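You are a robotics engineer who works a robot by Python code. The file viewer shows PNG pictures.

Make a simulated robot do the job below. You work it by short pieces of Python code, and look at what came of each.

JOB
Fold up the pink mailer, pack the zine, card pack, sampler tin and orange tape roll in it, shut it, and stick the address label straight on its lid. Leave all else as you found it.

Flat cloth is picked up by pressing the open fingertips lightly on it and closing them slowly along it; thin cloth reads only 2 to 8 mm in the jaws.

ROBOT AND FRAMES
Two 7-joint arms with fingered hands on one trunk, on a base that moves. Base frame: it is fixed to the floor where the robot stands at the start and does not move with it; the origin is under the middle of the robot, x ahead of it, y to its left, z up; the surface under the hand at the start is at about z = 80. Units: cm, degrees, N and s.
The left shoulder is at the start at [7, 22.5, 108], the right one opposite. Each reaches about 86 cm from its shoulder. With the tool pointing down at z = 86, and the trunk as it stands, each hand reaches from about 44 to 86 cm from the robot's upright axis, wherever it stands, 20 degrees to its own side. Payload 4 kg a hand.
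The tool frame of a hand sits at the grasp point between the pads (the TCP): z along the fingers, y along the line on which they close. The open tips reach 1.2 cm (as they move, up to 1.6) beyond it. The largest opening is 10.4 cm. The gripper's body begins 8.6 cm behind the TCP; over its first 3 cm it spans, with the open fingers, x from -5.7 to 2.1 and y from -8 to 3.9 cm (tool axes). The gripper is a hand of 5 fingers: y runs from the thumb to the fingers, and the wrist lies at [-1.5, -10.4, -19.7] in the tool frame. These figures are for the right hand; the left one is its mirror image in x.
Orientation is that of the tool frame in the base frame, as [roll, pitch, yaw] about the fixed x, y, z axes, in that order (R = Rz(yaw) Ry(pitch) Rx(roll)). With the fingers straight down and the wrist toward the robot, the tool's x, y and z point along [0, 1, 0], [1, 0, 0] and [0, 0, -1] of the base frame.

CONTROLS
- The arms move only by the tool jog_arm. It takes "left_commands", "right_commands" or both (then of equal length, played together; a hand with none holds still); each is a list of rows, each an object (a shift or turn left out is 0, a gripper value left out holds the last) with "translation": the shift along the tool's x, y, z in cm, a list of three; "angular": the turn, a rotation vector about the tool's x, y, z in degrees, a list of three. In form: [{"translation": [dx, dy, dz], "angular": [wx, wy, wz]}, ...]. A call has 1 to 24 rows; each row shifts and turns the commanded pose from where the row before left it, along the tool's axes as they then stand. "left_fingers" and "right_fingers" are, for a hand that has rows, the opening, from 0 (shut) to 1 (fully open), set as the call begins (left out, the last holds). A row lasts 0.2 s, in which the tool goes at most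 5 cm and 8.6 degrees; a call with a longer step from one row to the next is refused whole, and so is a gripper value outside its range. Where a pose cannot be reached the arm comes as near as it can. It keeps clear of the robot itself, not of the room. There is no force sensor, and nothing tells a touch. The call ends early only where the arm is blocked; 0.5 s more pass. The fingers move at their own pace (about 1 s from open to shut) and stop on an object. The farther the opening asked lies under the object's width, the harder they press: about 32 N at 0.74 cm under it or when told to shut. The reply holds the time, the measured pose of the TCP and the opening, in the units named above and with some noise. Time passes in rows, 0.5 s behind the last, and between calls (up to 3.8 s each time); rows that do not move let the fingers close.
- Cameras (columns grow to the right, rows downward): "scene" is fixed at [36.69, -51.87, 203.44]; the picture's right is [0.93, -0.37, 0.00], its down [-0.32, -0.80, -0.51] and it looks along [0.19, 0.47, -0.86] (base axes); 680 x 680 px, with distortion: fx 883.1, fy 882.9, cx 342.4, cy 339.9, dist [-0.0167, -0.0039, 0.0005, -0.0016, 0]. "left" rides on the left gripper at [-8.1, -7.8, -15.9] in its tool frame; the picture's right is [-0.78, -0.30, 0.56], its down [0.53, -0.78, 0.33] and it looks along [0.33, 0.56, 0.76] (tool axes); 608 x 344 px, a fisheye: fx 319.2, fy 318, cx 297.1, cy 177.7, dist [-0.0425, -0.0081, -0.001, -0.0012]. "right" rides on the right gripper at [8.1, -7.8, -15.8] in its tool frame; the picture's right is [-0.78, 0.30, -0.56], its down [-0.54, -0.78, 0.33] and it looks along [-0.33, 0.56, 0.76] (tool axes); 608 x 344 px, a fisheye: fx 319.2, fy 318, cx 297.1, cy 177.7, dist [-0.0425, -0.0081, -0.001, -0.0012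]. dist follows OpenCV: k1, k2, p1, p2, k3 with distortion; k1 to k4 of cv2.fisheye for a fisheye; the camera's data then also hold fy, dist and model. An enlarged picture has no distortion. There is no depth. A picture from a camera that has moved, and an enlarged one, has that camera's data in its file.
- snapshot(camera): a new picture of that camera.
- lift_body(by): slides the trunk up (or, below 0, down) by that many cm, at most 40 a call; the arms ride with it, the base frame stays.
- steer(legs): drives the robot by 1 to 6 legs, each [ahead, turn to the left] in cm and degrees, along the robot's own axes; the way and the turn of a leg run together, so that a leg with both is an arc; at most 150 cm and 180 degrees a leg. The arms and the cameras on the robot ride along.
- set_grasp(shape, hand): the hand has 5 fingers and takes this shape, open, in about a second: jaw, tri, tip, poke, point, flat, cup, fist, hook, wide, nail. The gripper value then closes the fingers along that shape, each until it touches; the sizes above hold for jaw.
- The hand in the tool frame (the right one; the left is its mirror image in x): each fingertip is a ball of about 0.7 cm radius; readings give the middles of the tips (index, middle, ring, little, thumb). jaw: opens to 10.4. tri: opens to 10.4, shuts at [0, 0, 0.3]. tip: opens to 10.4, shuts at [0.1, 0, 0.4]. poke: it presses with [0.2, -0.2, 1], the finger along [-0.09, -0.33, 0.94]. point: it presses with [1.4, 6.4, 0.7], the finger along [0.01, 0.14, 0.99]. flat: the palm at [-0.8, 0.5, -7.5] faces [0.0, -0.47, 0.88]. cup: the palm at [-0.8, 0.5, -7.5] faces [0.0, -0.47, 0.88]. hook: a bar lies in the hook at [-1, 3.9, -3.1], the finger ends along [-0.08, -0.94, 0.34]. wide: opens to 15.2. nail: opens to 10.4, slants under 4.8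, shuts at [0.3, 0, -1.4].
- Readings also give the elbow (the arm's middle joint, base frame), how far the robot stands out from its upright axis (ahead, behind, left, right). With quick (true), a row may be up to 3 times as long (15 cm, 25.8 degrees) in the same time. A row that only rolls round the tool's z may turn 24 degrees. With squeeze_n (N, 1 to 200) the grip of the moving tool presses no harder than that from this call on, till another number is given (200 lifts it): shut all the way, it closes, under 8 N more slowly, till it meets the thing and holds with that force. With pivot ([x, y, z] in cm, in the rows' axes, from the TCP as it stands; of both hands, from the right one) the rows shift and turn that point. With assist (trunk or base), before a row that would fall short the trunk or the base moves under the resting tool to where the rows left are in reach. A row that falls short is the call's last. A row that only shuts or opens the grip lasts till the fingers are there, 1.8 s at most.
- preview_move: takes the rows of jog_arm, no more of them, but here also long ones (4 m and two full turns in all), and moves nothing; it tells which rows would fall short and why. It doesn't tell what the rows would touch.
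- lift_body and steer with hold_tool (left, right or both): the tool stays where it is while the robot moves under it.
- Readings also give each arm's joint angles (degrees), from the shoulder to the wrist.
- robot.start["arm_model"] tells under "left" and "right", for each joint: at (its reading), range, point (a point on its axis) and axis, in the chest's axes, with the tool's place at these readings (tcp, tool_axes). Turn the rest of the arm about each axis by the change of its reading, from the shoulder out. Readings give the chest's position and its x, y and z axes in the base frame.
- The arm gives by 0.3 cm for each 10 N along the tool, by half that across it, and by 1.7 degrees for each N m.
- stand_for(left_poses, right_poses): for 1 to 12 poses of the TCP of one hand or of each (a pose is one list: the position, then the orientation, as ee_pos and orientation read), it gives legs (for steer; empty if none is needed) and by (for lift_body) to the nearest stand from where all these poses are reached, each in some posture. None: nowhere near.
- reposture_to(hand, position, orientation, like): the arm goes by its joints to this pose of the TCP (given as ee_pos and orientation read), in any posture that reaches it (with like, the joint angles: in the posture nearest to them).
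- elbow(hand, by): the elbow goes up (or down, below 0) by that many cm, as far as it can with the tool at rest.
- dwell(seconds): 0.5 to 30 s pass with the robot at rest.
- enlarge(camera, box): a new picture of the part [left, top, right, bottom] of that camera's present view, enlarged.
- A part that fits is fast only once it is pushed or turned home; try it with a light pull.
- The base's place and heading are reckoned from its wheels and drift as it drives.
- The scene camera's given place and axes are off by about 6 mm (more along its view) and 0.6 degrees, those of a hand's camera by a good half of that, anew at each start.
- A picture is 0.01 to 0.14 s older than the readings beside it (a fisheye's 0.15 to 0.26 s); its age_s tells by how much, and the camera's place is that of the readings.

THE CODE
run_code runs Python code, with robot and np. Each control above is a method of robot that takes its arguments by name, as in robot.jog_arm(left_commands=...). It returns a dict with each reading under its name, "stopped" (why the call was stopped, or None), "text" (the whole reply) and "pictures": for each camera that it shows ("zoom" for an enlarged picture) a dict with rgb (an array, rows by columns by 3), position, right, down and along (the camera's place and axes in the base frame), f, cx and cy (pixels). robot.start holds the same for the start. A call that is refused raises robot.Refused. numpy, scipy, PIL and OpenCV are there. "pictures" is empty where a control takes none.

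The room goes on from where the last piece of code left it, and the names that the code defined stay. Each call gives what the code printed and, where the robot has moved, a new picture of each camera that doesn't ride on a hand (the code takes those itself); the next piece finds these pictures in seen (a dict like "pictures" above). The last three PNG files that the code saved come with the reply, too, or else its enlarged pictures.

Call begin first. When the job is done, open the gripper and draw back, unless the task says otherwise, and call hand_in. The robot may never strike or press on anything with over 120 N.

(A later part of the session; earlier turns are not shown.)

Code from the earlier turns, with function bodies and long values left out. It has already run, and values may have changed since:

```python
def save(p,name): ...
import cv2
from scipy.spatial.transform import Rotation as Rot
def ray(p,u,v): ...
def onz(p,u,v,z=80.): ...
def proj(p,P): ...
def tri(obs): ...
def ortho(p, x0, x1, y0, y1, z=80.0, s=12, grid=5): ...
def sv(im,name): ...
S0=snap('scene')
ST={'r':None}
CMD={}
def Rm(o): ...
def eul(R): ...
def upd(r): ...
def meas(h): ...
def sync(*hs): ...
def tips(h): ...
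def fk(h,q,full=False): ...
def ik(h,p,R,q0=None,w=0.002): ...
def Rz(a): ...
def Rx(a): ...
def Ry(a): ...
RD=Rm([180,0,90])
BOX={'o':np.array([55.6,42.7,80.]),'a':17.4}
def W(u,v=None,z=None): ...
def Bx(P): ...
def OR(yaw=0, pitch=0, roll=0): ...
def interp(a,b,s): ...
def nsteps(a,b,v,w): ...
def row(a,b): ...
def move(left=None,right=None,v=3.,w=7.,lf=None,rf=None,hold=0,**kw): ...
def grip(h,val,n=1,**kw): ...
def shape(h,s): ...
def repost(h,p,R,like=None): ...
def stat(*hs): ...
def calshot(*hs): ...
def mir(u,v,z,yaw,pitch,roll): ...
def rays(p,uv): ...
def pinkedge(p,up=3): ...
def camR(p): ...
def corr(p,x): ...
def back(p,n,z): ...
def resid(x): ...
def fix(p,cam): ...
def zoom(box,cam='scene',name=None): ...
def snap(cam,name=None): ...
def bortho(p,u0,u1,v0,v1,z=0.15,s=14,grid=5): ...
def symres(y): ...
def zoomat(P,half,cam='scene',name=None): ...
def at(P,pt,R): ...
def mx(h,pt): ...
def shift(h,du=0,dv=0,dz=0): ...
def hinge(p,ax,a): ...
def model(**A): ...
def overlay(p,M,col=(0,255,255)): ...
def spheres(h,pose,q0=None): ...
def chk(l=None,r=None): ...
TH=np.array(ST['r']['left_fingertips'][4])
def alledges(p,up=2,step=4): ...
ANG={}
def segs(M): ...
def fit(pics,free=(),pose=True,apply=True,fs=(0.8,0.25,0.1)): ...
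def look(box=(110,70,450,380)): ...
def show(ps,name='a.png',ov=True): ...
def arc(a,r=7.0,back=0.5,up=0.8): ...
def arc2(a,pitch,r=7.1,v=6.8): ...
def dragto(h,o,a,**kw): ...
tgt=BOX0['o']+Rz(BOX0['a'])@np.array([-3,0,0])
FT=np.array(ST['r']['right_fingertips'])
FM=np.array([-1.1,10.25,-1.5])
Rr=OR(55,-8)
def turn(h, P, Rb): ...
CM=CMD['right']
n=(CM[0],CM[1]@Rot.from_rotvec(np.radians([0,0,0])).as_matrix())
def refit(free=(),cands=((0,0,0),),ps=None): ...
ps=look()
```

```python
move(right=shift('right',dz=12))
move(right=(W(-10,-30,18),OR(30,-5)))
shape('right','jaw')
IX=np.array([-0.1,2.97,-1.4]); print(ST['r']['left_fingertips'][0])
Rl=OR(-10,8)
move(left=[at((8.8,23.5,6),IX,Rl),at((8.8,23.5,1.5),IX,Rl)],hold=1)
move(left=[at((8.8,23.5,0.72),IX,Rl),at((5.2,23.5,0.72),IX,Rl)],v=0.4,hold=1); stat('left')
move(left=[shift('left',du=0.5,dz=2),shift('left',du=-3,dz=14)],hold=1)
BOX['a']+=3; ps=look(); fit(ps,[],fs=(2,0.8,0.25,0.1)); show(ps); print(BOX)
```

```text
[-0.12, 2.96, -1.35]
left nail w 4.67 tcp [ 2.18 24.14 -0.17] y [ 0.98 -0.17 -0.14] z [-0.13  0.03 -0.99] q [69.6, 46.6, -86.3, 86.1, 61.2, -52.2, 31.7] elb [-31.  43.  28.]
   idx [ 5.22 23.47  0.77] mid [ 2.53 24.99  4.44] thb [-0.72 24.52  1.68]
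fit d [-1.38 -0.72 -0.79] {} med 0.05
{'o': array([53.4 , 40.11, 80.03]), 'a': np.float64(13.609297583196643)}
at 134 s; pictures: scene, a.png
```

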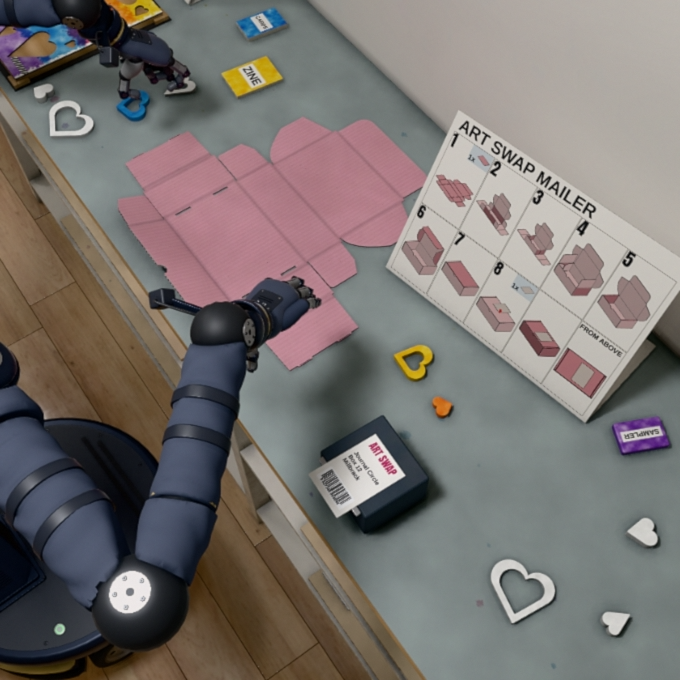

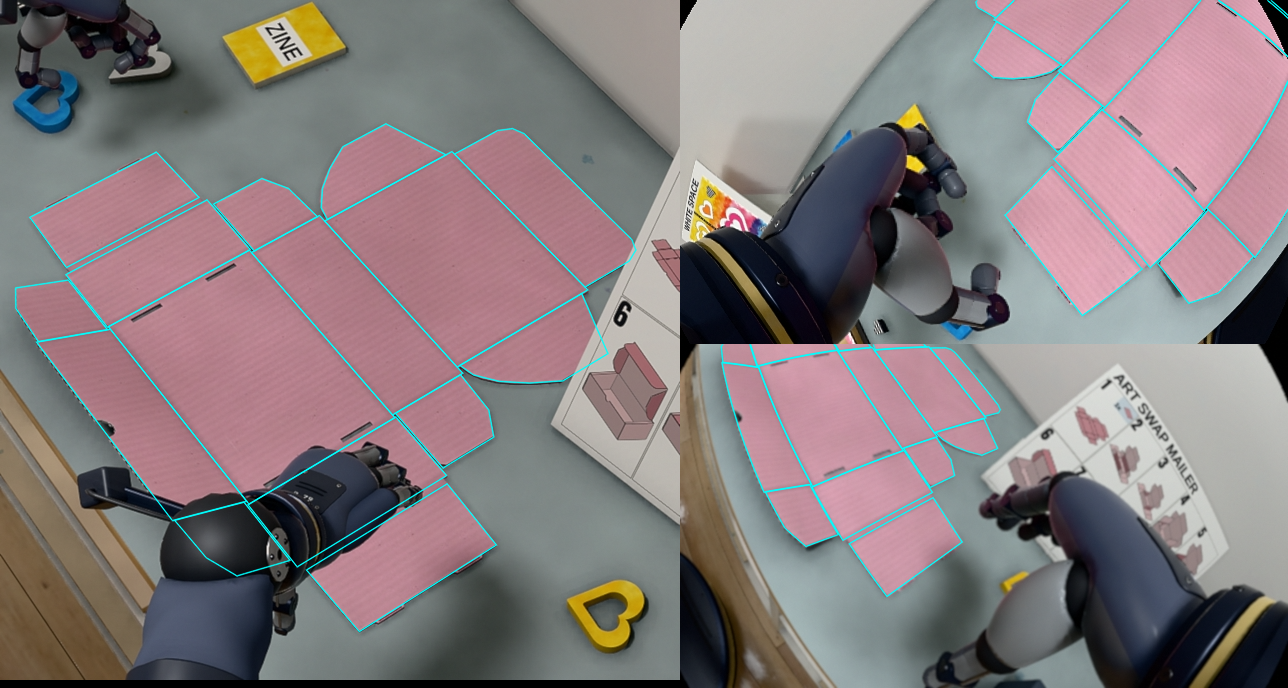

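```python
r=upd(robot.steer(legs=[[8,-2]])); sync(); print(r['robot x, y, heading'],Bx(r['chest position']),r['trunk travel left (down, up)'])
ps=look(); fit(ps,['F']); 
Rr=OR(45,0); hR=at((21,-3,0.5),(0,0,0.25),Rr)
for yaw in(-50,-70,-90):
    chk(at((23,18.5,0.7),TH,OR(yaw,-5)),hR); chk(at((23,14.5,6),TH,OR(yaw,5)),hR)
```

```text
[8.06, 27.23, 14.3] [-47.6   -1.73  35.91] [-65.4, 28.6]
fit d [-0.04 -0.03  0.02] {'F': 25.8} med 0.10
gap 13.4 (5, 5) | L [ 65  20 -62  36  93 -51 -52] 0.0 low 4.2 | R [ 66  14 -71  56  68 -50  -7] 0.0 low 5.8
gap 9.2 (5, 5) | L [ 74  14 -70  34  87 -60 -38] 0.0 low 9.6 | R [ 66  14 -71  56  68 -50  -7] 0.0 low 5.8
gap 12.5 (5, 5) | L [ 72   8 -54   7  98 -68 -87] 0.7 low 4.2 | R [ 66  14 -71  56  68 -50  -7] 0.0 low 5.8
gap 7.9 (5, 5) | L [ 78   2 -62   8  92 -70 -73] 0.2 low 9.6 | R [ 66  14 -71  56  68 -50  -7] 0.0 low 5.8
gap 12.2 (5, 5) | L [  73    8  -56    7   99  -78 -101] 3.1 low 4.2 | R [ 66  14 -71  56  68 -50  -7] 0.0 low 5.8
gap 7.3 (5, 5) | L [ 79   2 -61   7  93 -79 -91] 1.8 low 9.6 | R [ 66  14 -71  56  68 -50  -7] 0.0 low 5.8
at 136 s; pictures: scene, 173_zoom.png
```

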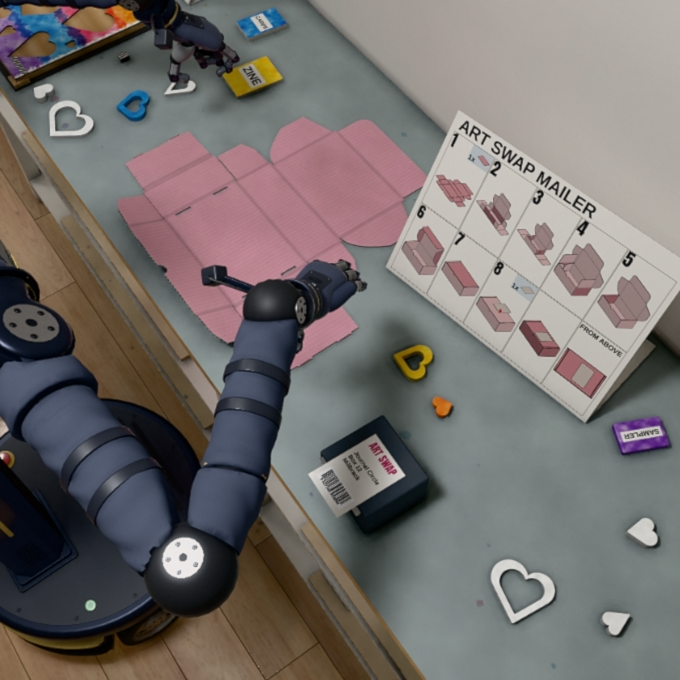

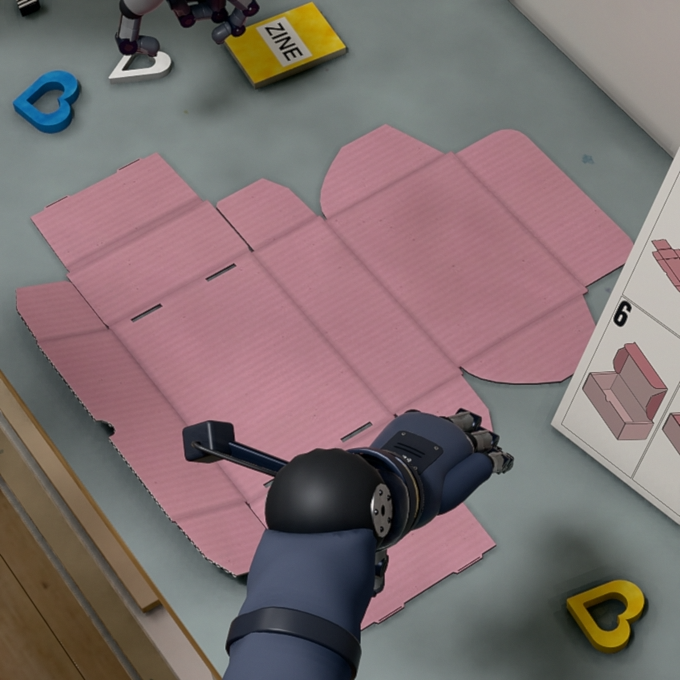

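```python
P=W(5,8,20); d=P-fix(S0,'scene')['position']; d/=np.linalg.norm(d)
y=Rz(BOX['a'])@[1,0,0]; y=y-d*(y@d); y/=np.linalg.norm(y); Rv=np.array([d,y,np.cross(d,y)]).T
move(right=(W(-8,-40,22),OR(20,-5)),left=(P,Rv),v=4,w=8,hold=1)
def profile(h,p,x=0,s=17):
    pp,R=meas(h); Y,Z=np.meshgrid(np.arange(-16,13,1/s),np.arange(-24,3,1/s))
    uv=proj(p,pp+np.stack([np.full(Y.size,x),Y.ravel(),Z.ravel()],1)@R.T).reshape(*Y.shape,2).astype(np.float32)
    im=cv2.remap(p['rgb'],uv[...,0],uv[...,1],cv2.INTER_CUBIC); im=(255*(im/255.)**0.6).astype(np.uint8); ov=im.copy()
    for a in range(-15,13,5): cv2.line(ov,((a+16)*s,0),((a+16)*s,999),(0,255,255),1); cv2.putText(im,str(a),((a+16)*s,12),0,0.5,(255,255,0),2)
    for a in range(-20,3,5): cv2.line(ov,(0,(a+24)*s),(999,(a+24)*s),(0,255,255),1); cv2.putText(im,str(a),(0,(a+24)*s),0,0.5,(255,255,0),2)
    return cv2.addWeighted(im,0.7,ov,0.3,0)
ims=[]
for s_,g in [('jaw',1),('jaw',0.35),('tip',1),('nail',0.45),('point',1),('flat',1)]:
    if ST['r']['left_shape']!=s_: shape('left',s_)
    grip('left',g,3); print(s_,g,ST['r']['left_width'],ST['r']['left_fingertips'])
    pp,R=meas('left'); ims.append(profile('left',zoomat(pp+R@[0,-2,-10],115)))
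sv(np.vstack([np.hstack(ims[:3]),np.hstack(ims[3:])]),'a.png')
```

```text
jaw 1 9.7 [[-0.64, 5.78, 0.31], [1.02, 5.87, 0.28], [2.79, 6.03, -0.01], [4.27, 5.75, -1.91], [0.01, -5.93, 0.14]]
jaw 0.35 3.58 [[-0.64, 2.58, 0.41], [1.05, 2.57, 0.46], [2.79, 2.62, 0.0], [4.08, 2.76, -1.15], [0.01, -2.69, 0.2]]
tip 1 9.89 [[-0.02, 5.95, 0.23], [0.96, -0.3, -4.72], [2.51, -0.68, -5.51], [3.73, -0.82, -6.06], [0.0, -5.91, 0.23]]
nail 0.45 4.66 [[-0.11, 2.93, -1.41], [0.8, -0.38, -4.73], [2.51, -0.67, -5.67], [3.69, -0.78, -6.24], [-0.09, -3.09, -1.42]]
point 1 9.61 [[-1.42, 6.21, 0.01], [0.97, -0.74, -5.67], [2.58, -1.08, -6.31], [3.64, -1.01, -6.68], [-1.76, 3.16, -2.66]]
flat 1 0.02 [[-1.16, 9.74, -2.53], [1.0, 10.53, -1.99], [3.32, 9.88, -2.33], [5.46, 7.59, -3.63], [-4.04, 5.58, -4.65]]
at 151 s; pictures: scene, a.png
```

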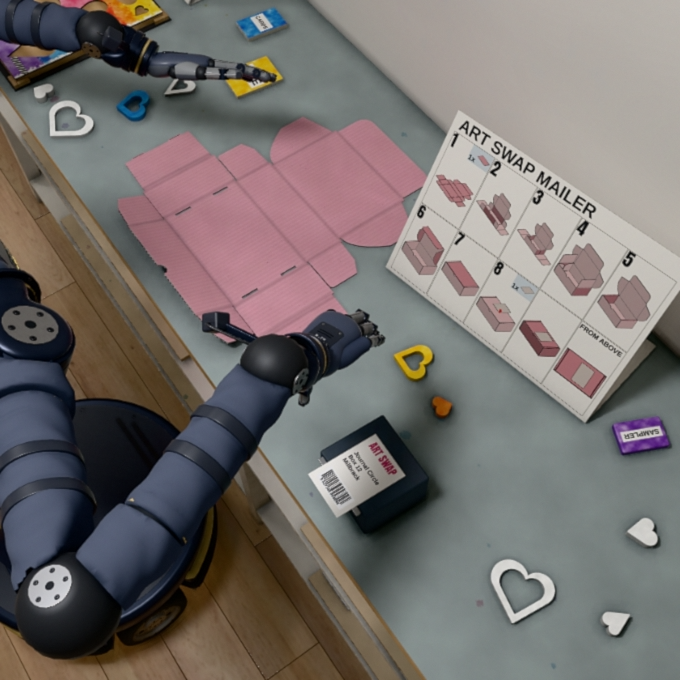

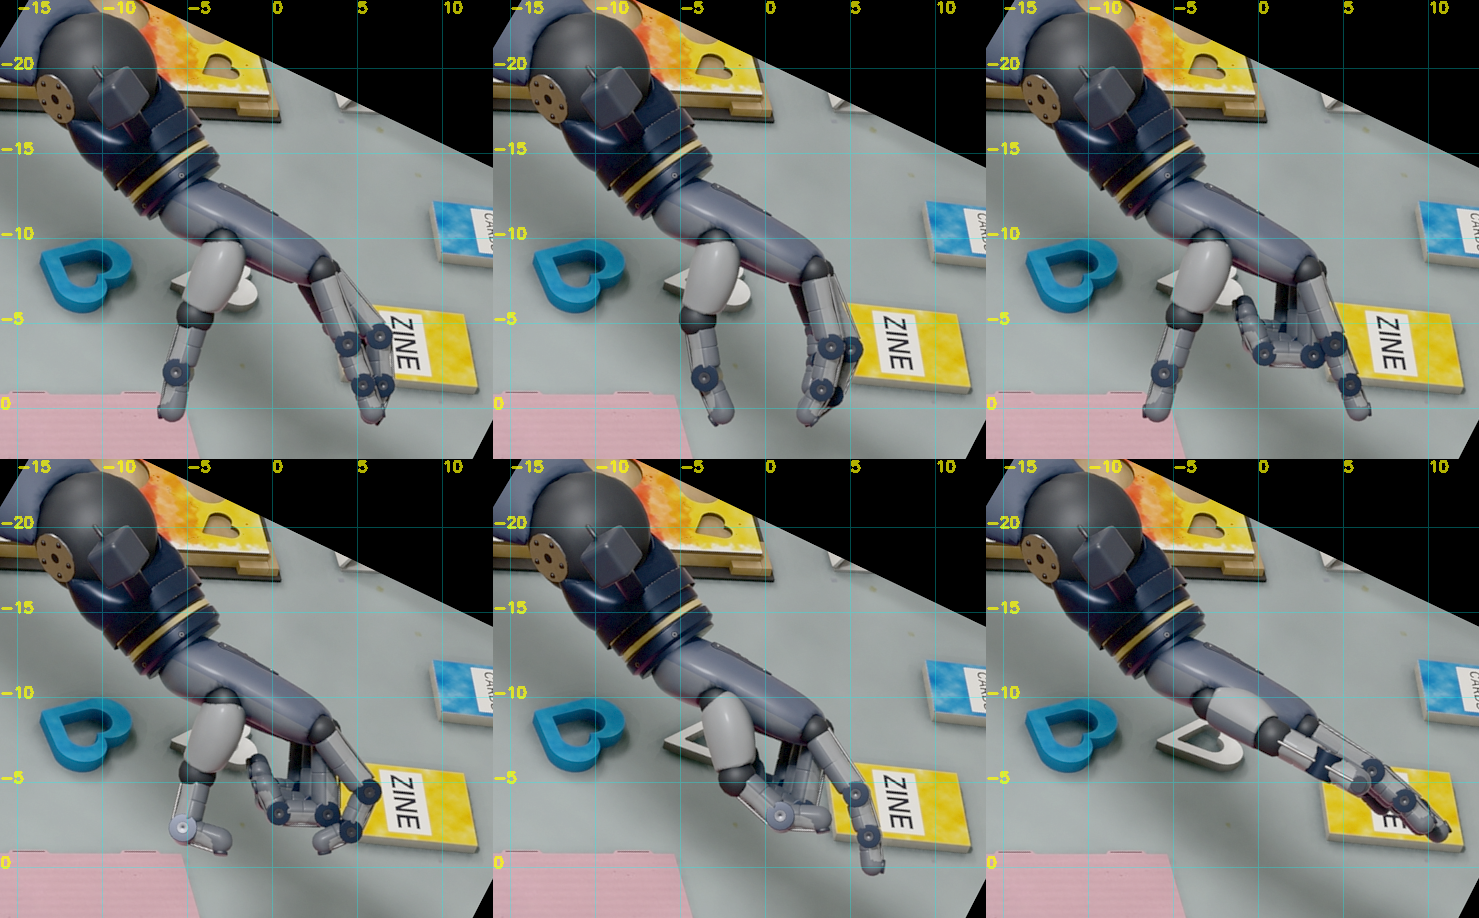

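```python
def handpts(sh,g=1.):
    ch={}
    curl=lambda x:[(x,3.1,-8.2),(x,3.3,-3.2),(x,0.4,-3.2),(x,-0.7,-5.3)]
    if sh in('jaw','tip','tri'):
        yi=0.7+5.15*g; xi=0.6 if sh!='tip' else 0.1
        ch['idx']=[(0.6,3,-8.1),(xi,3.4+g,-3.6),(xi,2.1+3.2*g,-1.2),(xi,yi,0.35)]
        f=lambda x,dz:[(x,3.2,-8.2),(x,4.3+2*g,-3.1-1.1*g+dz),(x,2.5+4*g,-0.5-0.9*g+dz),(x,yi,0.4+dz)]
        ch['mid']=f(-1.1,0) if sh!='tip' else curl(-1); ch['rng']=f(-2.8,-0.4) if sh=='jaw' else curl(-2.6)
        ch['lit']=[(-4.3,2.5,-8.4),(-4.3,4+1.2*g,-4.8),(-4.3,1+4.7*g,-1.2-0.7*g)] if sh=='jaw' else curl(-4)
        ch['thb']=[(0.5,-3.7-0.9*g,-5.2),(0.2,-2.5-3.2*g,-1.8),(0,-0.8-5.1*g,0.2)]; bul=(0.8,-3.3,-7.6)
    elif sh=='nail':
        ch['idx']=[(0.6,3,-8.1),(0.3,5.7,-4.3),(0.2,4.6,-2.1),(0.1,2.95,-1.4)]; ch['mid']=curl(-1);ch['rng']=curl(-2.6);ch['lit']=curl(-4)
        ch['thb']=[(0.5,-4.5,-5.5),(0.2,-5.3,-2.3),(0.05,-3.1,-1.42)]; bul=(0.8,-3.3,-7.6)
    elif sh=='point':
        ch['idx']=[(0.8,3,-8.1),(1.1,5.3,-4.2),(1.3,6.1,-1.7),(1.4,6.25,0)]; ch['mid']=curl(-1);ch['rng']=curl(-2.6);ch['lit']=curl(-4)
        ch['thb']=[(1.5,-1.7,-5.2),(1.7,0.9,-2.9),(1.8,3.2,-2.65)]; bul=(1.3,-2.2,-7.8)
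    elif sh=='poke':
        ch['idx']=[(0.6,3,-8.1),(0.4,2.4,-3.6),(0.3,1.2,-1.3),(0.22,0.2,0.3)]; ch['mid']=curl(-1);ch['rng']=curl(-2.6);ch['lit']=curl(-4)
        ch['thb']=[(1,-3.5,-5.2),(1.2,-1.4,-2.6),(1,0.06,-3.85)]; bul=(1,-3.1,-7.6)
    elif sh=='flat':
        ch['idx']=[(0.8,3,-8.1),(1,6.2,-5.5),(1.2,9.7,-2.5)]; ch['mid']=[(-1,3.2,-8.2),(-1,6.8,-5.5),(-1.05,10.5,-1.95)]
        ch['rng']=[(-2.7,3,-8.2),(-3.3,9.85,-2.3)]; ch['lit']=[(-4.3,2.5,-8.4),(-5.45,7.6,-3.6)]
        ch['thb']=[(3.5,0.6,-7.6),(4.2,3.6,-5.9),(4.2,5.5,-4.6)]; bul=(3,-1.2,-8.8)
    S=[];N=[]
    for n,c in ch.items():
        c=np.array(c,float)
        for a,b in zip(c[:-1],c[1:]):
            for t in np.linspace(0,1,max(2,int(np.linalg.norm(b-a)/0.8)),endpoint=False): S.append(np.r_[a+(b-a)*t,0.85]);N.append(n)
        S.append(np.r_[c[-1],0.8]);N.append(n+'T')
    S.append(np.r_[bul,1.7]);N.append('bulge')
    for t in np.linspace(0,1,5):
        for x in(0.4,-1.7,-3.8): S.append([x*(0.7+0.3*t)-0.3*(1-t),-5+7.3*t,-12+3.4*t,1.8-0.4*t]);N.append('palm')
    for c,r_,n in [((-1.5,-10.5,-19.8),4.3,'wrist'),((-1.5,-7.5,-16),3.8,'wrist'),((-1.5,-5.9,-13.9),3.3,'wrist'),((8.4,-8.3,-17),2.3,'cam'),((4,-8,-17),1.5,'cam')]: S.append(np.r_[c,r_]);N.append(n)
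    return np.array(S),N
def polydist(X,P):
    n=np.cross(P[1]-P[0],P[2]-P[0]); n/=np.linalg.norm(n); h=(X-P[0])@n; Q=X-h[:,None]*n
    inside=np.ones(len(X),bool); de=np.full(len(X),1e9)
    for i in range(len(P)):
        a,b=P[i],P[(i+1)%len(P)]; e=b-a; inside&=(np.cross(e,Q-a)@n>=0)
        t=np.clip((X-a)@e/(e@e),0,1); de=np.minimum(de,np.linalg.norm(X-a-t[:,None]*e,axis=1))
    return np.where(inside,np.abs(h),de)
def hw(h,pose,sh,g=1.):
    S,N=handpts(sh,g); X=Bx(pose[0]+(S[:,:3]*([-1,1,1] if h=='left' else 1))@pose[1].T); return X,S[:,3],N
def clear(h,pose,sh,g=1.,A=None,thr=0.6):
    X,r_,N=hw(h,pose,sh,g); out={}
    D={n:polydist(X,P)-r_-0.08 for n,P in model(**(ANG if A is None else A)).items()}; D['table']=X[:,2]-r_
    for n,d in D.items():
        for i in np.where(d<thr)[0]: k=n+':'+N[i]; out[k]=min(out.get(k,9),round(float(d[i]),1))
    return out
def BR(R): return Rz(BOX['a'])@R
FML=np.array([1.0,10.53,-1.99]); fd=np.array([0,0.82,0.57]); fd/=np.linalg.norm(fd)
def spat(h,heading,slope,roll=0):
    # flat hand, palm up (roll 0), fingers heading/sloping down; returns box-frame rotation
    T=np.array([fd,np.cross([0,-fd[2],fd[1]],fd),[0,-fd[2],fd[1]]]).T   # columns: finger dir, side, palm normal (tool coords)
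    return Rz(heading)@Ry(slope)@Rx(roll)@T.T
upd(robot.lift_body(by=-6)); sync()
hR=at((21,-4,0.5),(0,0,0.25),OR(50,0))
for hd in(-60,-70,-80):
    pl=at((24,18.2,0.85),FML,BR(spat('left',hd,28)))
    chk(pl,hR); print(ik('left',*pl,q0=np.array([60,30,-60,60,80,-50,110]))); print(clear('left',pl,'flat'))
stat()
```

```text
gap 25.1 (6, 5) | L [ 50  40 -45  57 137 -54  93] 0.0 low 3.5 | R [ 74  18 -77  60  80 -52 -11] 0.0 low 5.8
(array([ 44.15,  33.42, -26.43,  57.44, 118.64, -60.96,  99.23]), np.float64(0.0006074217876927917))
{'Dl:midT': 0.4, 'Dl:rngT': 0.4, 'table:idxT': 0.6, 'table:mid': 0.3, 'table:midT': 0.1, 'table:rngT': 0.5}
gap 26.1 (6, 5) | L [ 58  31 -41  35 132 -75  86] 0.0 low 3.5 | R [ 74  18 -77  60  80 -52 -11] 0.0 low 5.8
(array([ 55.74,  27.75, -28.14,  35.07, 119.16, -78.5 ,  88.48]), np.float64(0.0016459729539550958))
{'Dl:midT': 0.4, 'Dl:rngT': 0.6, 'table:idxT': 0.6, 'table:mid': 0.3, 'table:midT': 0.1, 'table:rngT': 0.5}
gap 26.8 (6, 5) | L [ 70  21 -34   7 118 -93  76] 1.9 low 3.5 | R [ 74  18 -77  60  80 -52 -11] 0.0 low 5.8
(array([ 69.46,  20.36, -26.72,   7.21, 111.42, -93.57,  75.91]), np.float64(1.8707270990694562))
{'Dl:midT': 0.4, 'table:idxT': 0.6, 'table:mid': 0.3, 'table:midT': 0.1, 'table:rngT': 0.5}
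left flat w 0.02 tcp [ 5.09  8.01 13.98] y [ 0.96 -0.2   0.22] z [ 0.   -0.74 -0.67] q [64.8, 60.9, -71.0, 116.7, 74.3, -26.3, 54.6] elb [-25.  49.  23.]
   idx [13.87  7.1  18.51] mid [15.44  8.07 16.92] thb [ 9.22  7.78 21.19]
right jaw w 9.86 tcp [ -7.9  -40.08  16.25] y [0.94 0.34 0.08] z [ 0.08  0.02 -1.  ] q [58.7, 111.3, -55.5, 129.9, 99.0, -45.1, 3.5] elb [-48. -56.  36.]
   idx [ -2.64 -37.53  16.47] mid [ -1.84 -39.08  16.33] thb [-13.39 -42.04  15.51]
at 152 s; pictures: scene
```

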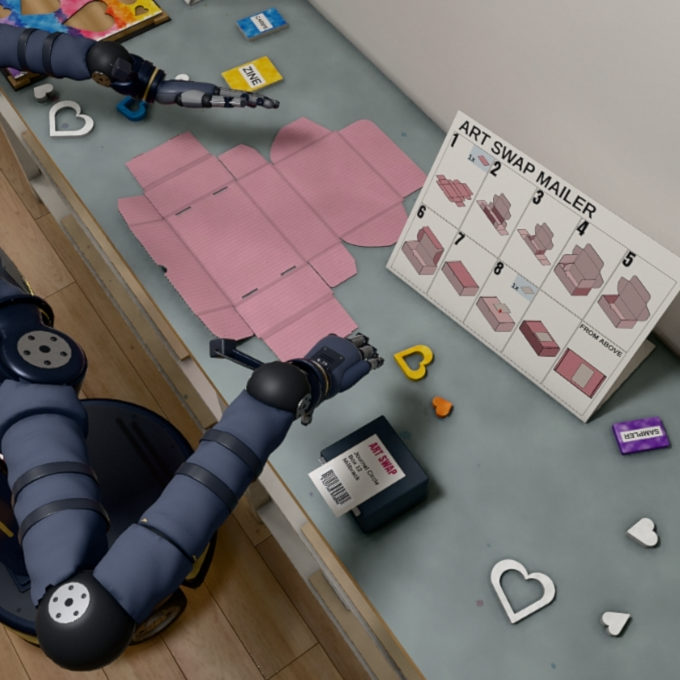

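```python
Rs=BR(spat('left',-63,30))
JW=(0,0,0.25); Rr=OR(50,0)
move(left=at((20,20,14),FML,Rs),right=at((10,-10,12),JW,Rr),v=3,w=7)
move(left=at((23.3,19.2,4),FML,Rs),right=at((21,-4,3),JW,Rr),hold=1)
move(right=at((21,-4,0.65),JW,Rr),v=0.5,hold=1); stat()
FML=np.array(ST['r']['left_fingertips'][1]);print(FML)
move(left=at((23.3,19.2,1.5),FML,Rs),v=0.8,hold=2); print(Bx(tips('left')))
move(left=at((23.3,19.2,0.65),FML,Rs),v=0.4,hold=2); print(Bx(tips('left')))
ps=look(); fit(ps,[]); show(ps); zoomat(W(23,17,1),40,'scene','b.png');
```

```text
right off by [-0.1   0.23  0.38] 0.8
left flat w 0.02 tcp [22.74 21.91 14.31] y [ 0.19 -0.38 -0.9 ] z [ 0.41 -0.8   0.43] q [57.4, 44.1, -54.0, 58.6, 141.7, -56.7, 95.5] elb [-19.  43.  17.]
   idx [24.66 20.68  4.65] mid [23.03 19.02  3.94] thb [25.48 25.34  7.26]
right jaw w 9.85 tcp [20.9  -3.77  1.28] y [0.64 0.77 0.01] z [ 0.01  0.01 -1.  ] q [67.0, 15.6, -61.4, 60.9, 68.0, -60.0, -13.1] elb [-10. -31.  18.]
   idx [24.18  1.07  1.1 ] mid [25.64  0.11  0.93] thb [17.1  -8.24  0.95]
[ 1.   10.53 -1.99]
[[24.85 20.64  2.14]
 [23.21 18.99  1.43]
 [20.88 18.46  1.88]
 [18.   19.42  3.41]
 [25.67 25.3   4.75]]
[[24.91 20.8   1.21]
 [23.27 18.95  0.58]
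 [20.94 18.62  0.95]
 [18.06 19.58  2.48]
 [25.73 25.46  3.82]]
fit d [ 0.02  0.05 -0.03] {} med 0.06
at 163 s; pictures: scene, a.png, b.png
```

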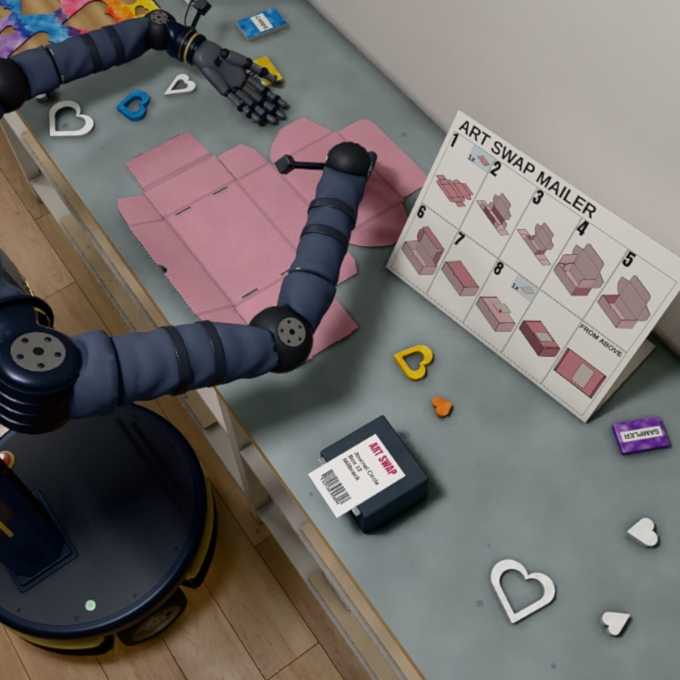

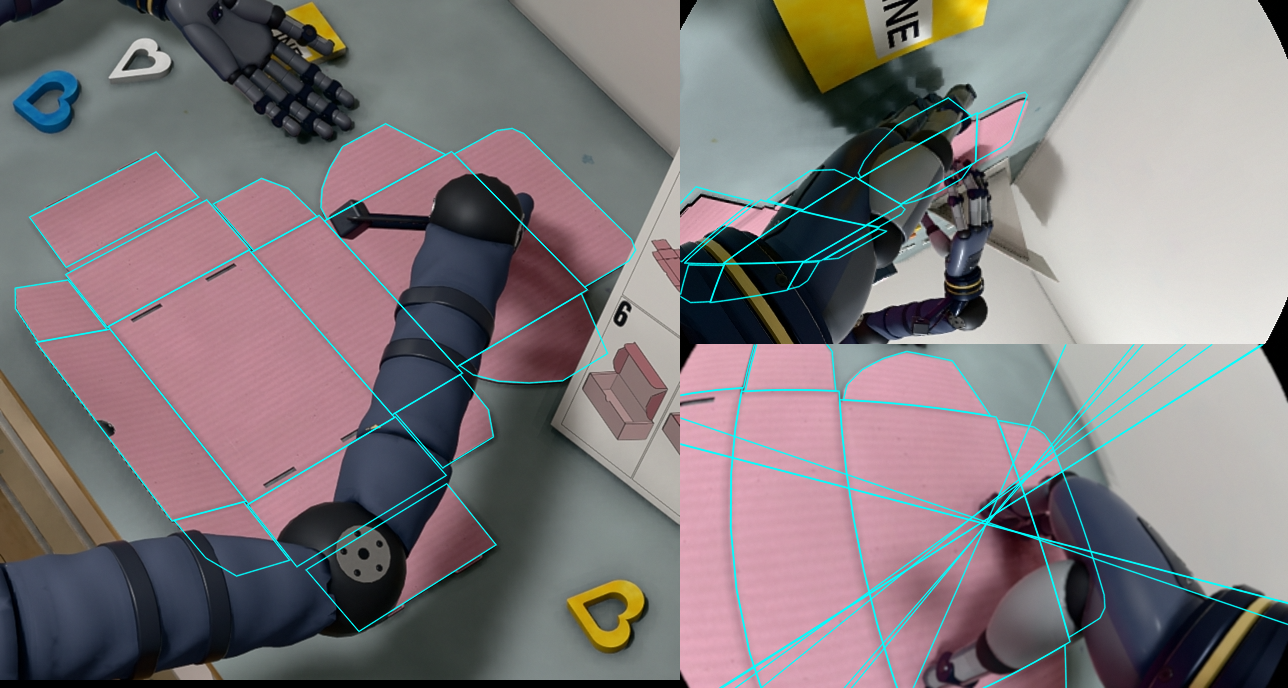

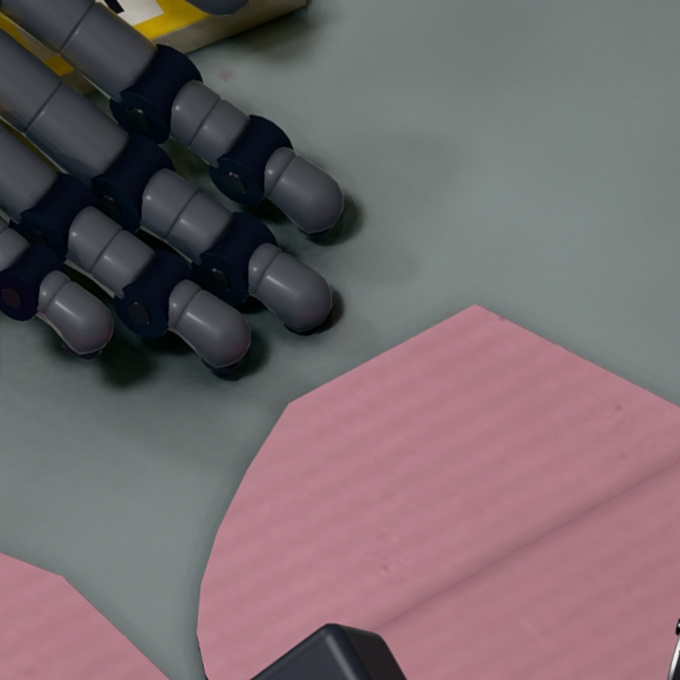

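```python
def overlay(p,M,col=(0,255,255)):
    im=p['rgb'].copy()
    for n,P in M.items():
        Q=np.vstack([np.linspace(P[i],P[(i+1)%len(P)],8) for i in range(len(P))]); Q=BOX['o']+Q@Rz(BOX['a']).T
        uv=proj(p,Q); D=Q-p['position']; ok=(D@p['along'])/np.linalg.norm(D,axis=1)>0.25
        for i in range(len(Q)-1):
            if ok[i] and ok[i+1]: cv2.line(im,tuple(int(k) for k in uv[i]*16),tuple(int(k) for k in uv[i+1]*16),col,1,cv2.LINE_AA,4)
    return im
move(left=[at((23.6,19.0,0.45),FML,Rs),at((23.6,17.45,0.45),FML,Rs)],v=0.3,hold=1); print(Bx(tips('left'))[:3],Bx(meas('left')[0])-Bx(CMD['left'][0]))
def arcD(a,r=6.45): a=np.radians(a); return at((23.6,10.45+r*np.cos(a)+0.55,0.1+r*np.sin(a)+0.65),FML,Rs)
move(left=[arcD(a) for a in (0,3,8,14,20)],v=0.3); print(Bx(tips('left'))[:3])
ANG['Dl']=15; ps=look(); fit(ps,['Dl']); show(ps); zoomat(W(23,17,1),40,'scene','b.png');
```

```text
[[25.23 19.07  1.31]
 [23.65 17.26  0.65]
 [21.26 16.89  1.03]] [-0.03 -0.01  0.13]
[[25.15 18.72  3.58]
 [23.64 16.71  3.3 ]
 [21.18 16.55  3.32]]
fit d [-0.01  0.01 -0.  ] {'Dl': -0.5} med 0.05
at 168 s; pictures: scene, a.png, b.png
```

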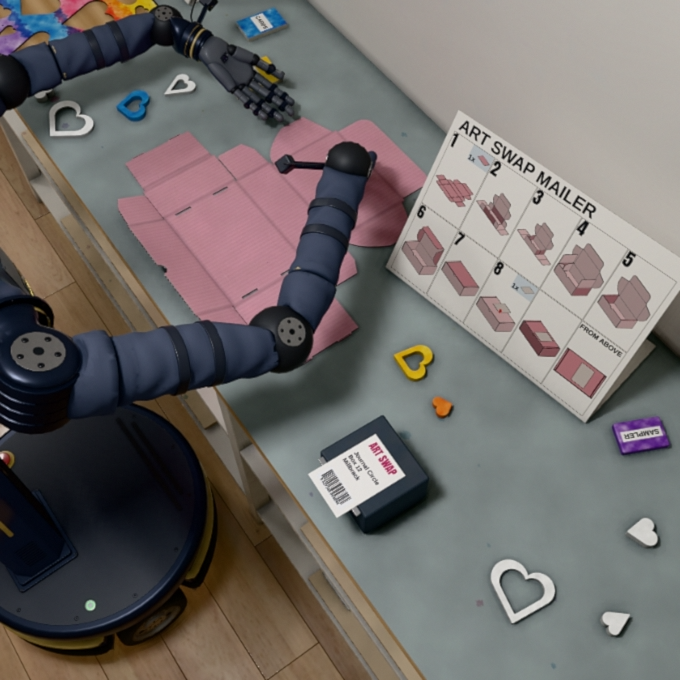

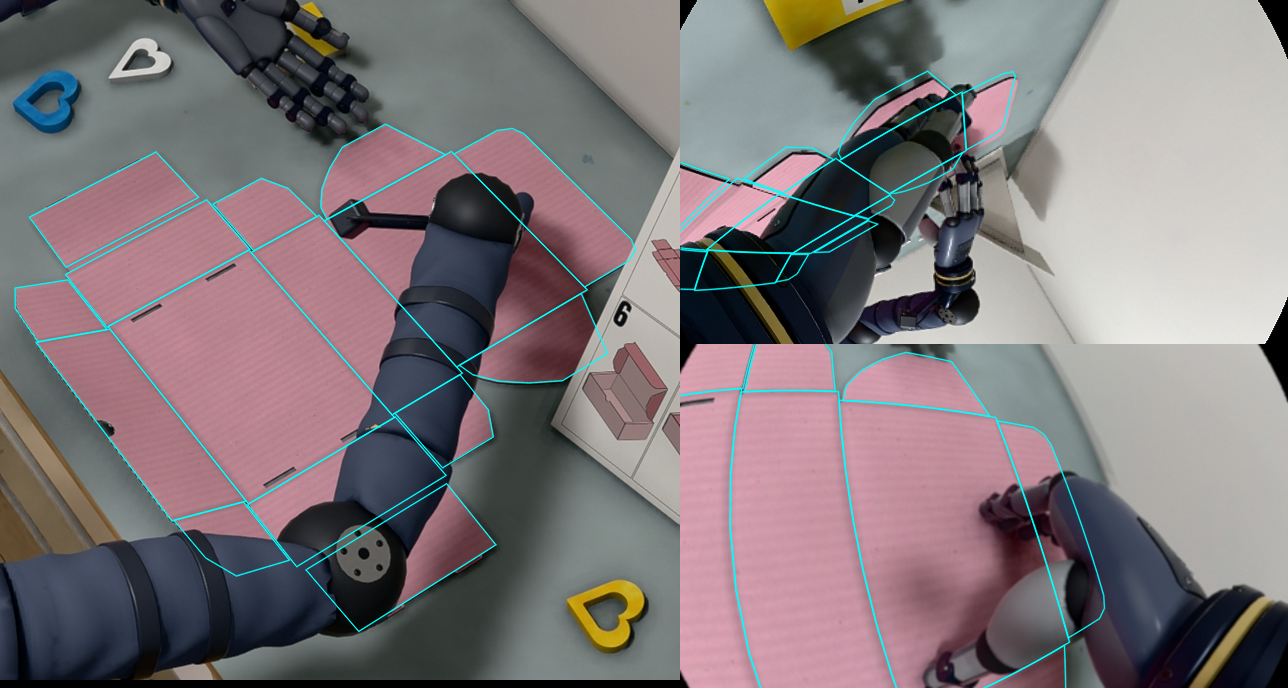

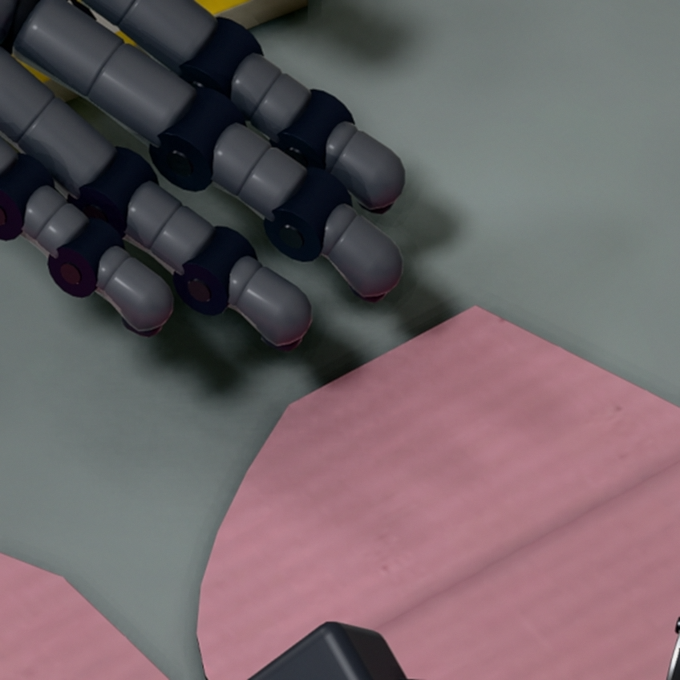

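```python
Rl=OR(-60,-5)
move(left=at((20,22,16),FML,Rs))
pl=at((21,20,10),TH,Rl); chk(pl); 
move(left=pl,v=3,w=8)
shape('left','nail'); grip('left',0.45,5); stat('left'); TH=np.array(ST['r']['left_fingertips'][4]); print(TH)
chk(at((23.3,17.5,0.7),TH,Rl)); print(clear('left',at((23.3,17.5,0.7),TH,Rl),'nail'))
move(left=[at((23.3,19,1.6),TH,Rl)],hold=1)
move(left=[at((23.3,19,0.62),TH,Rl),at((23.3,17.4,0.62),TH,Rl)],v=0.3,hold=1); stat('left')
p=zoom([260,240,360,340],'left','b.png')
```

```text
gap 16.7 (5, 5) | L [ 78  30 -67  52 101 -66 -46] 0.0 low 13.5 | R [ 67  15 -62  60  68 -60 -14] 0.0 low 5.9
left off by [-2.03  4.82 11.04] 114.5
left nail w 4.72 tcp [20.59 22.05 19.91] y [ 0.72 -0.27 -0.64] z [-0.34 -0.94  0.01] q [82.3, 23.8, -50.5, 9.8, 120.6, -95.9, 30.0] elb [-10.  34.  27.]
   idx [23.42 22.6  17.96] mid [21.38 26.79 19.43] thb [18.9  24.21 21.96]
[-0.1  -3.11 -1.43]
gap 13.0 (5, 5) | L [ 71  19 -62  34  97 -62 -59] 0.0 low 4.2 | R [ 67  15 -62  60  68 -60 -14] 0.0 low 5.9
{'Dl:idx': 0.6, 'Dl:idxT': 0.2, 'Dl:thbT': -0.1, 'table:idxT': 0.4, 'table:thb': 0.2, 'table:thbT': -0.1}
left off by [-7.33 -2.33 17.57] 114.5
left off by [-6.33 -2.04 18.15] 114.4
left nail w 4.72 tcp [18.67 12.62 17.62] y [ 0.72 -0.27 -0.64] z [-0.34 -0.94  0.01] q [67.9, 32.0, -50.9, 50.4, 123.2, -75.4, 48.0] elb [-14.  38.  20.]
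   idx [21.5  13.16 15.67] mid [19.46 17.35 17.14] thb [16.98 14.78 19.67]
at 179 s; pictures: scene, b.png
```

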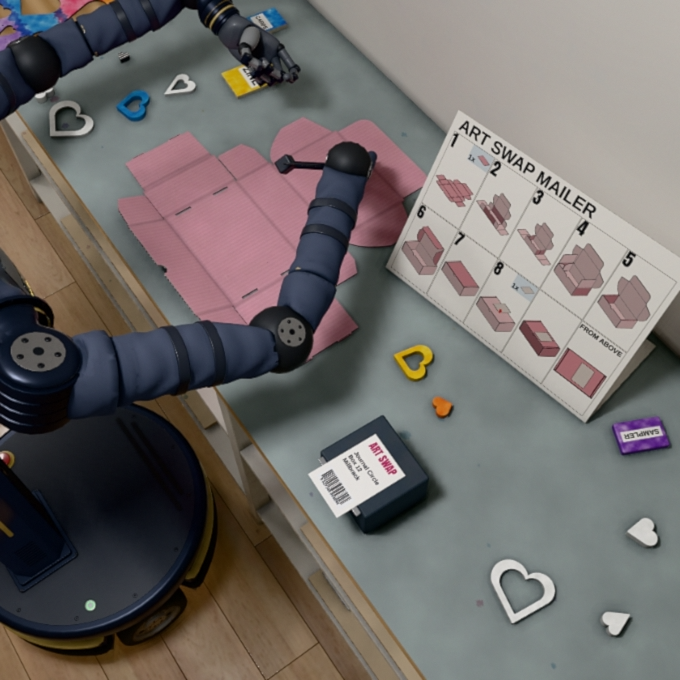

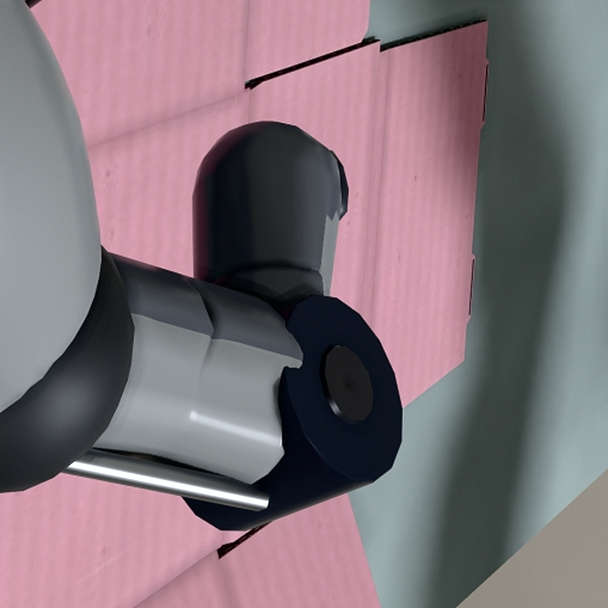

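```python
sync('left')
WR=np.array([-1.5,-10.4,-19.7])
def move(left=None,right=None,v=3.,w=7.,lf=None,rf=None,hold=0,wrist=False,tol=2.5,**kw):
    T={h:(x if isinstance(x,list) else [x]) for h,x in(('left',left),('right',right)) if x is not None}
    n=max(len(x) for x in T.values())
    for h in T: T[h]=T[h]+[T[h][-1]]*(n-len(T[h]))
    seq={h:[CMD[h]] for h in T}
    for i in range(n):
        k=max(nsteps(seq[h][-1],T[h][i],v,w) for h in T)
        while True:
            new={}
            for h in T:
                a=seq[h][-1]; b=T[h][i]; c=mx(h,WR)*(1 if wrist else 0)
                L=[interp((a[0]+a[1]@c,a[1]),(b[0]+b[1]@c,b[1]),(j+1)/k) for j in range(k)]
                new[h]=[(p-R@c,R) for p,R in L]
            if max(np.linalg.norm(x[0]-y[0]) for h in T for x,y in zip([seq[h][-1]]+new[h],new[h]))<4.9: break
            k+=1
        for h in T: seq[h]+=new[h]
    for h in T:
        q=None
        for j in list(range(2,len(seq[h]),3))+[len(seq[h])-1]:
            q,e=ik(h,*seq[h][j],q)
            if e>0.3: raise RuntimeError('%s unreachable at row %d of %d: %s err %.1f'%(h,j,len(seq[h]),np.round(q),e))
        seq[h]+=[seq[h][-1]]*hold
    N=len(seq[h])-1
    for s in range(0,N,24):
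        args=dict(kw)
        for h in T: args[h+'_commands']=[row(seq[h][j],seq[h][j+1]) for j in range(s,min(N,s+24))]
        if s==0:
            if lf is not None: args['left_fingers']=float(lf)
            if rf is not None: args['right_fingers']=float(rf)
        r=upd(robot.jog_arm(**args))
        extra=[l for l in r['text'].split('\n') if not l.startswith(('time','left_','right_','trunk','robot x','stands','chest','left joints','right joints'))]
        if extra: print('TEXT',extra)
        for h in T: CMD[h]=seq[h][min(N,s+24)]
        bad=bool(r['stopped'])
        for h in T:
            p,R=meas(h); e=np.linalg.norm(p-CMD[h][0]); ea=np.degrees(Rot.from_matrix(R.T@CMD[h][1]).magnitude())
            if (e>0.4 or ea>1.5) and (s+24>=N or e>tol): print(h,'off by',np.round(Rz(-BOX['a'])@(p-CMD[h][0]),2),round(ea,1))
            if e>tol or ea>8: bad=True
        if bad:
            print(r['text']); sync(*T); raise RuntimeError('move missed')
    return True
move(left=at((20,20,10),TH,Rl),wrist=True,w=8,hold=1); stat('left')
```

```text
left nail w 4.72 tcp [21.75 17.14  9.14] y [ 0.5  -0.86  0.09] z [ 0.05 -0.08 -1.  ] q [73.9, 30.8, -58.8, 56.8, 93.5, -68.8, -43.5] elb [-12.  37.  23.]
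   idx [23.17 14.51 10.92] mid [22.11 18.31 13.81] thb [20.04 19.88 10.28]
at 182 s; pictures: scene
```

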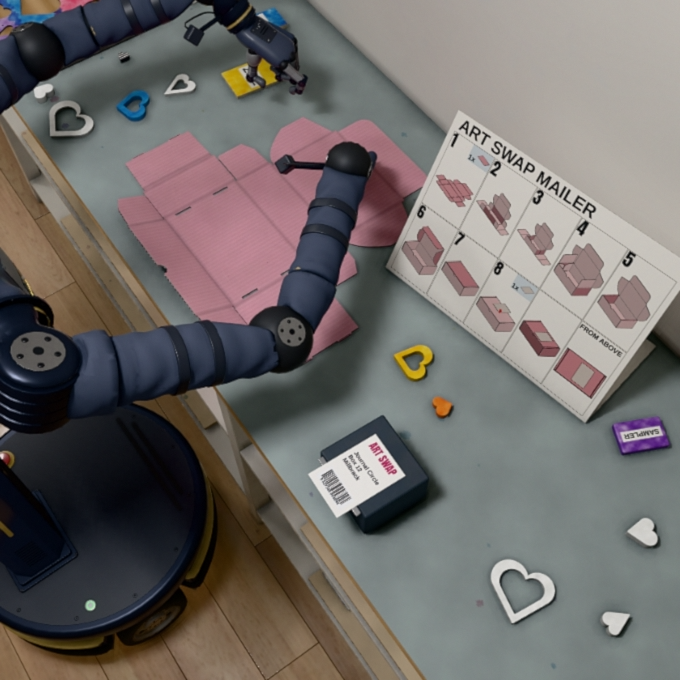

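```python
def nailpose(h,H,d,L,a,yaw,pitch=-5,pre=0.25,TH_=None):
    # H hinge point (u,v); d unit direction from the free edge to the hinge; L panel length; a panel angle
    th=TH if TH_ is None else TH_
    d=np.array([d[0],d[1],0.]); a_=np.radians(a); r_=L-pre
    E=np.array([H[0],H[1],0.1])-d*r_*np.cos(a_)+np.array([0,0,r_*np.sin(a_)])
    R0=OR(yaw,-5); ax=Rz(BOX['a'])@np.cross([0,0,1],d); Rr_=Rot.from_rotvec(ax*np.radians(pitch+5)).as_matrix()
    off=Rr_@(Rz(BOX['a'])@(-d*0.55+np.array([0,0,0.62])))
    R=Rr_@R0
    return (W(*E)+off-R@th,R)
args=('left',(23.3,10.45),(0,-1),6.7)
p0=nailpose(*args,0,-60,pre=-1.3); 
move(left=(p0[0]+[0,0,1],p0[1]),hold=1)
move(left=[(p0[0]-[0,0,0.08],p0[1]),(nailpose(*args,0,-60,pre=0.35)[0]-[0,0,0.08],p0[1])],v=0.3,hold=1); stat('left')
p=zoom([260,240,360,340],'left','b.png')
move(left=[nailpose(*args,a,-60,pre=0.35) for a in (2,5,10,15,20)],v=0.25); stat('left')
ANG['Dl']=15; ps=look(); fit(ps,['Dl']); show(ps)
```

```text
left nail w 4.8 tcp [25.23 14.69 -0.35] y [ 0.5  -0.86  0.09] z [ 0.04 -0.08 -1.  ] q [70.3, 17.9, -57.0, 34.4, 92.5, -62.9, -58.2] elb [-10.  30.  20.]
   idx [26.67 12.06  1.42] mid [25.61 15.85  4.32] thb [23.59 17.49  0.74]
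left nail w 4.7 tcp [25.06 14.07  1.88] y [ 0.5  -0.86  0.09] z [ 0.04 -0.08 -1.  ] q [71.4, 19.0, -57.0, 37.9, 91.5, -64.2, -54.6] elb [-10.  31.  21.]
   idx [26.49 11.44  3.65] mid [25.43 15.23  6.55] thb [23.4  16.9   3.12]
fit d [-0.01 -0.4   0.33] {'Dl': -0.1} med 0.04
at 189 s; pictures: scene, b.png, a.png
```

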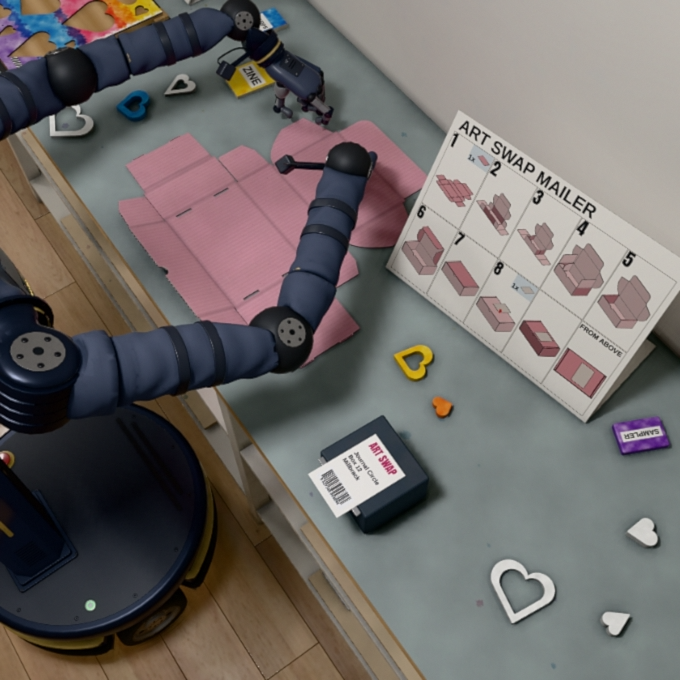

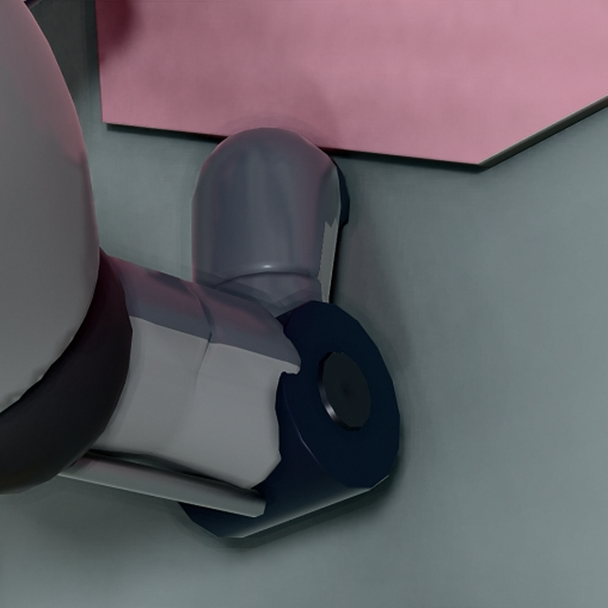

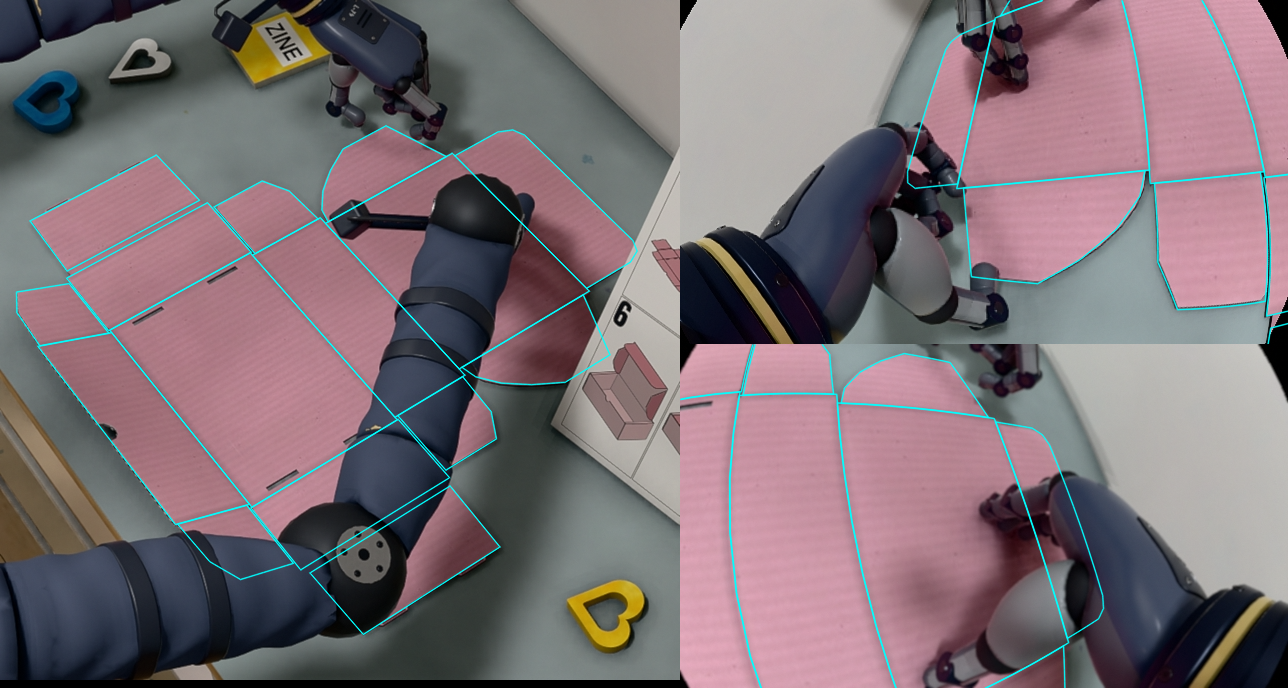

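```python
move(right=shift('right',dz=-0.35),v=0.3)
def naillift(h,H,d,L,yaw,pitch=-12,amax=20,down=0.15,pre=0.35,grow=0.015,th=None):
    f=lambda a,p_,pit=pitch:nailpose(h,H,d,L,a,yaw,pit,p_,th)
    dn=np.array([0,0,down]); p0=f(0,-1.2)
    move(**{h:(p0[0]+[0,0,3],p0[1])}); move(**{h:(p0[0]+[0,0,0.8],p0[1])},hold=1)
    path=[(p0[0]-dn,p0[1]),(f(0,pre)[0]-dn,p0[1])]+[f(a,pre+grow*min(a,25),pitch+max(0,a-15)*0.5) for a in [1.5,4,8,12,16]+list(range(20,amax+1,5))]
    move(**{h:path},v=0.3); stat(h)
naillift('left',(23.3,10.45),(0,-1),6.7,-62)
ANG['Dl']=15; ps=look(); fit(ps,['Dl']); show(ps); p=zoom([260,240,360,340],'left','b.png')
```

```text
right off by [-0.05  0.11  0.75] 1.0
left nail w 4.7 tcp [24.94 13.93  2.03] y [ 0.47 -0.87  0.16] z [ 0.04 -0.16 -0.99] q [71.4, 18.8, -56.5, 34.7, 98.1, -64.9, -60.3] elb [-10.  31.  21.]
   idx [26.26 11.41  4.02] mid [25.34 15.47  6.58] thb [23.33 16.79  2.94]
fit d [ 0.06 -0.28  0.18] {'Dl': 17.4} med 0.06
at 197 s; pictures: scene, a.png, b.png
```

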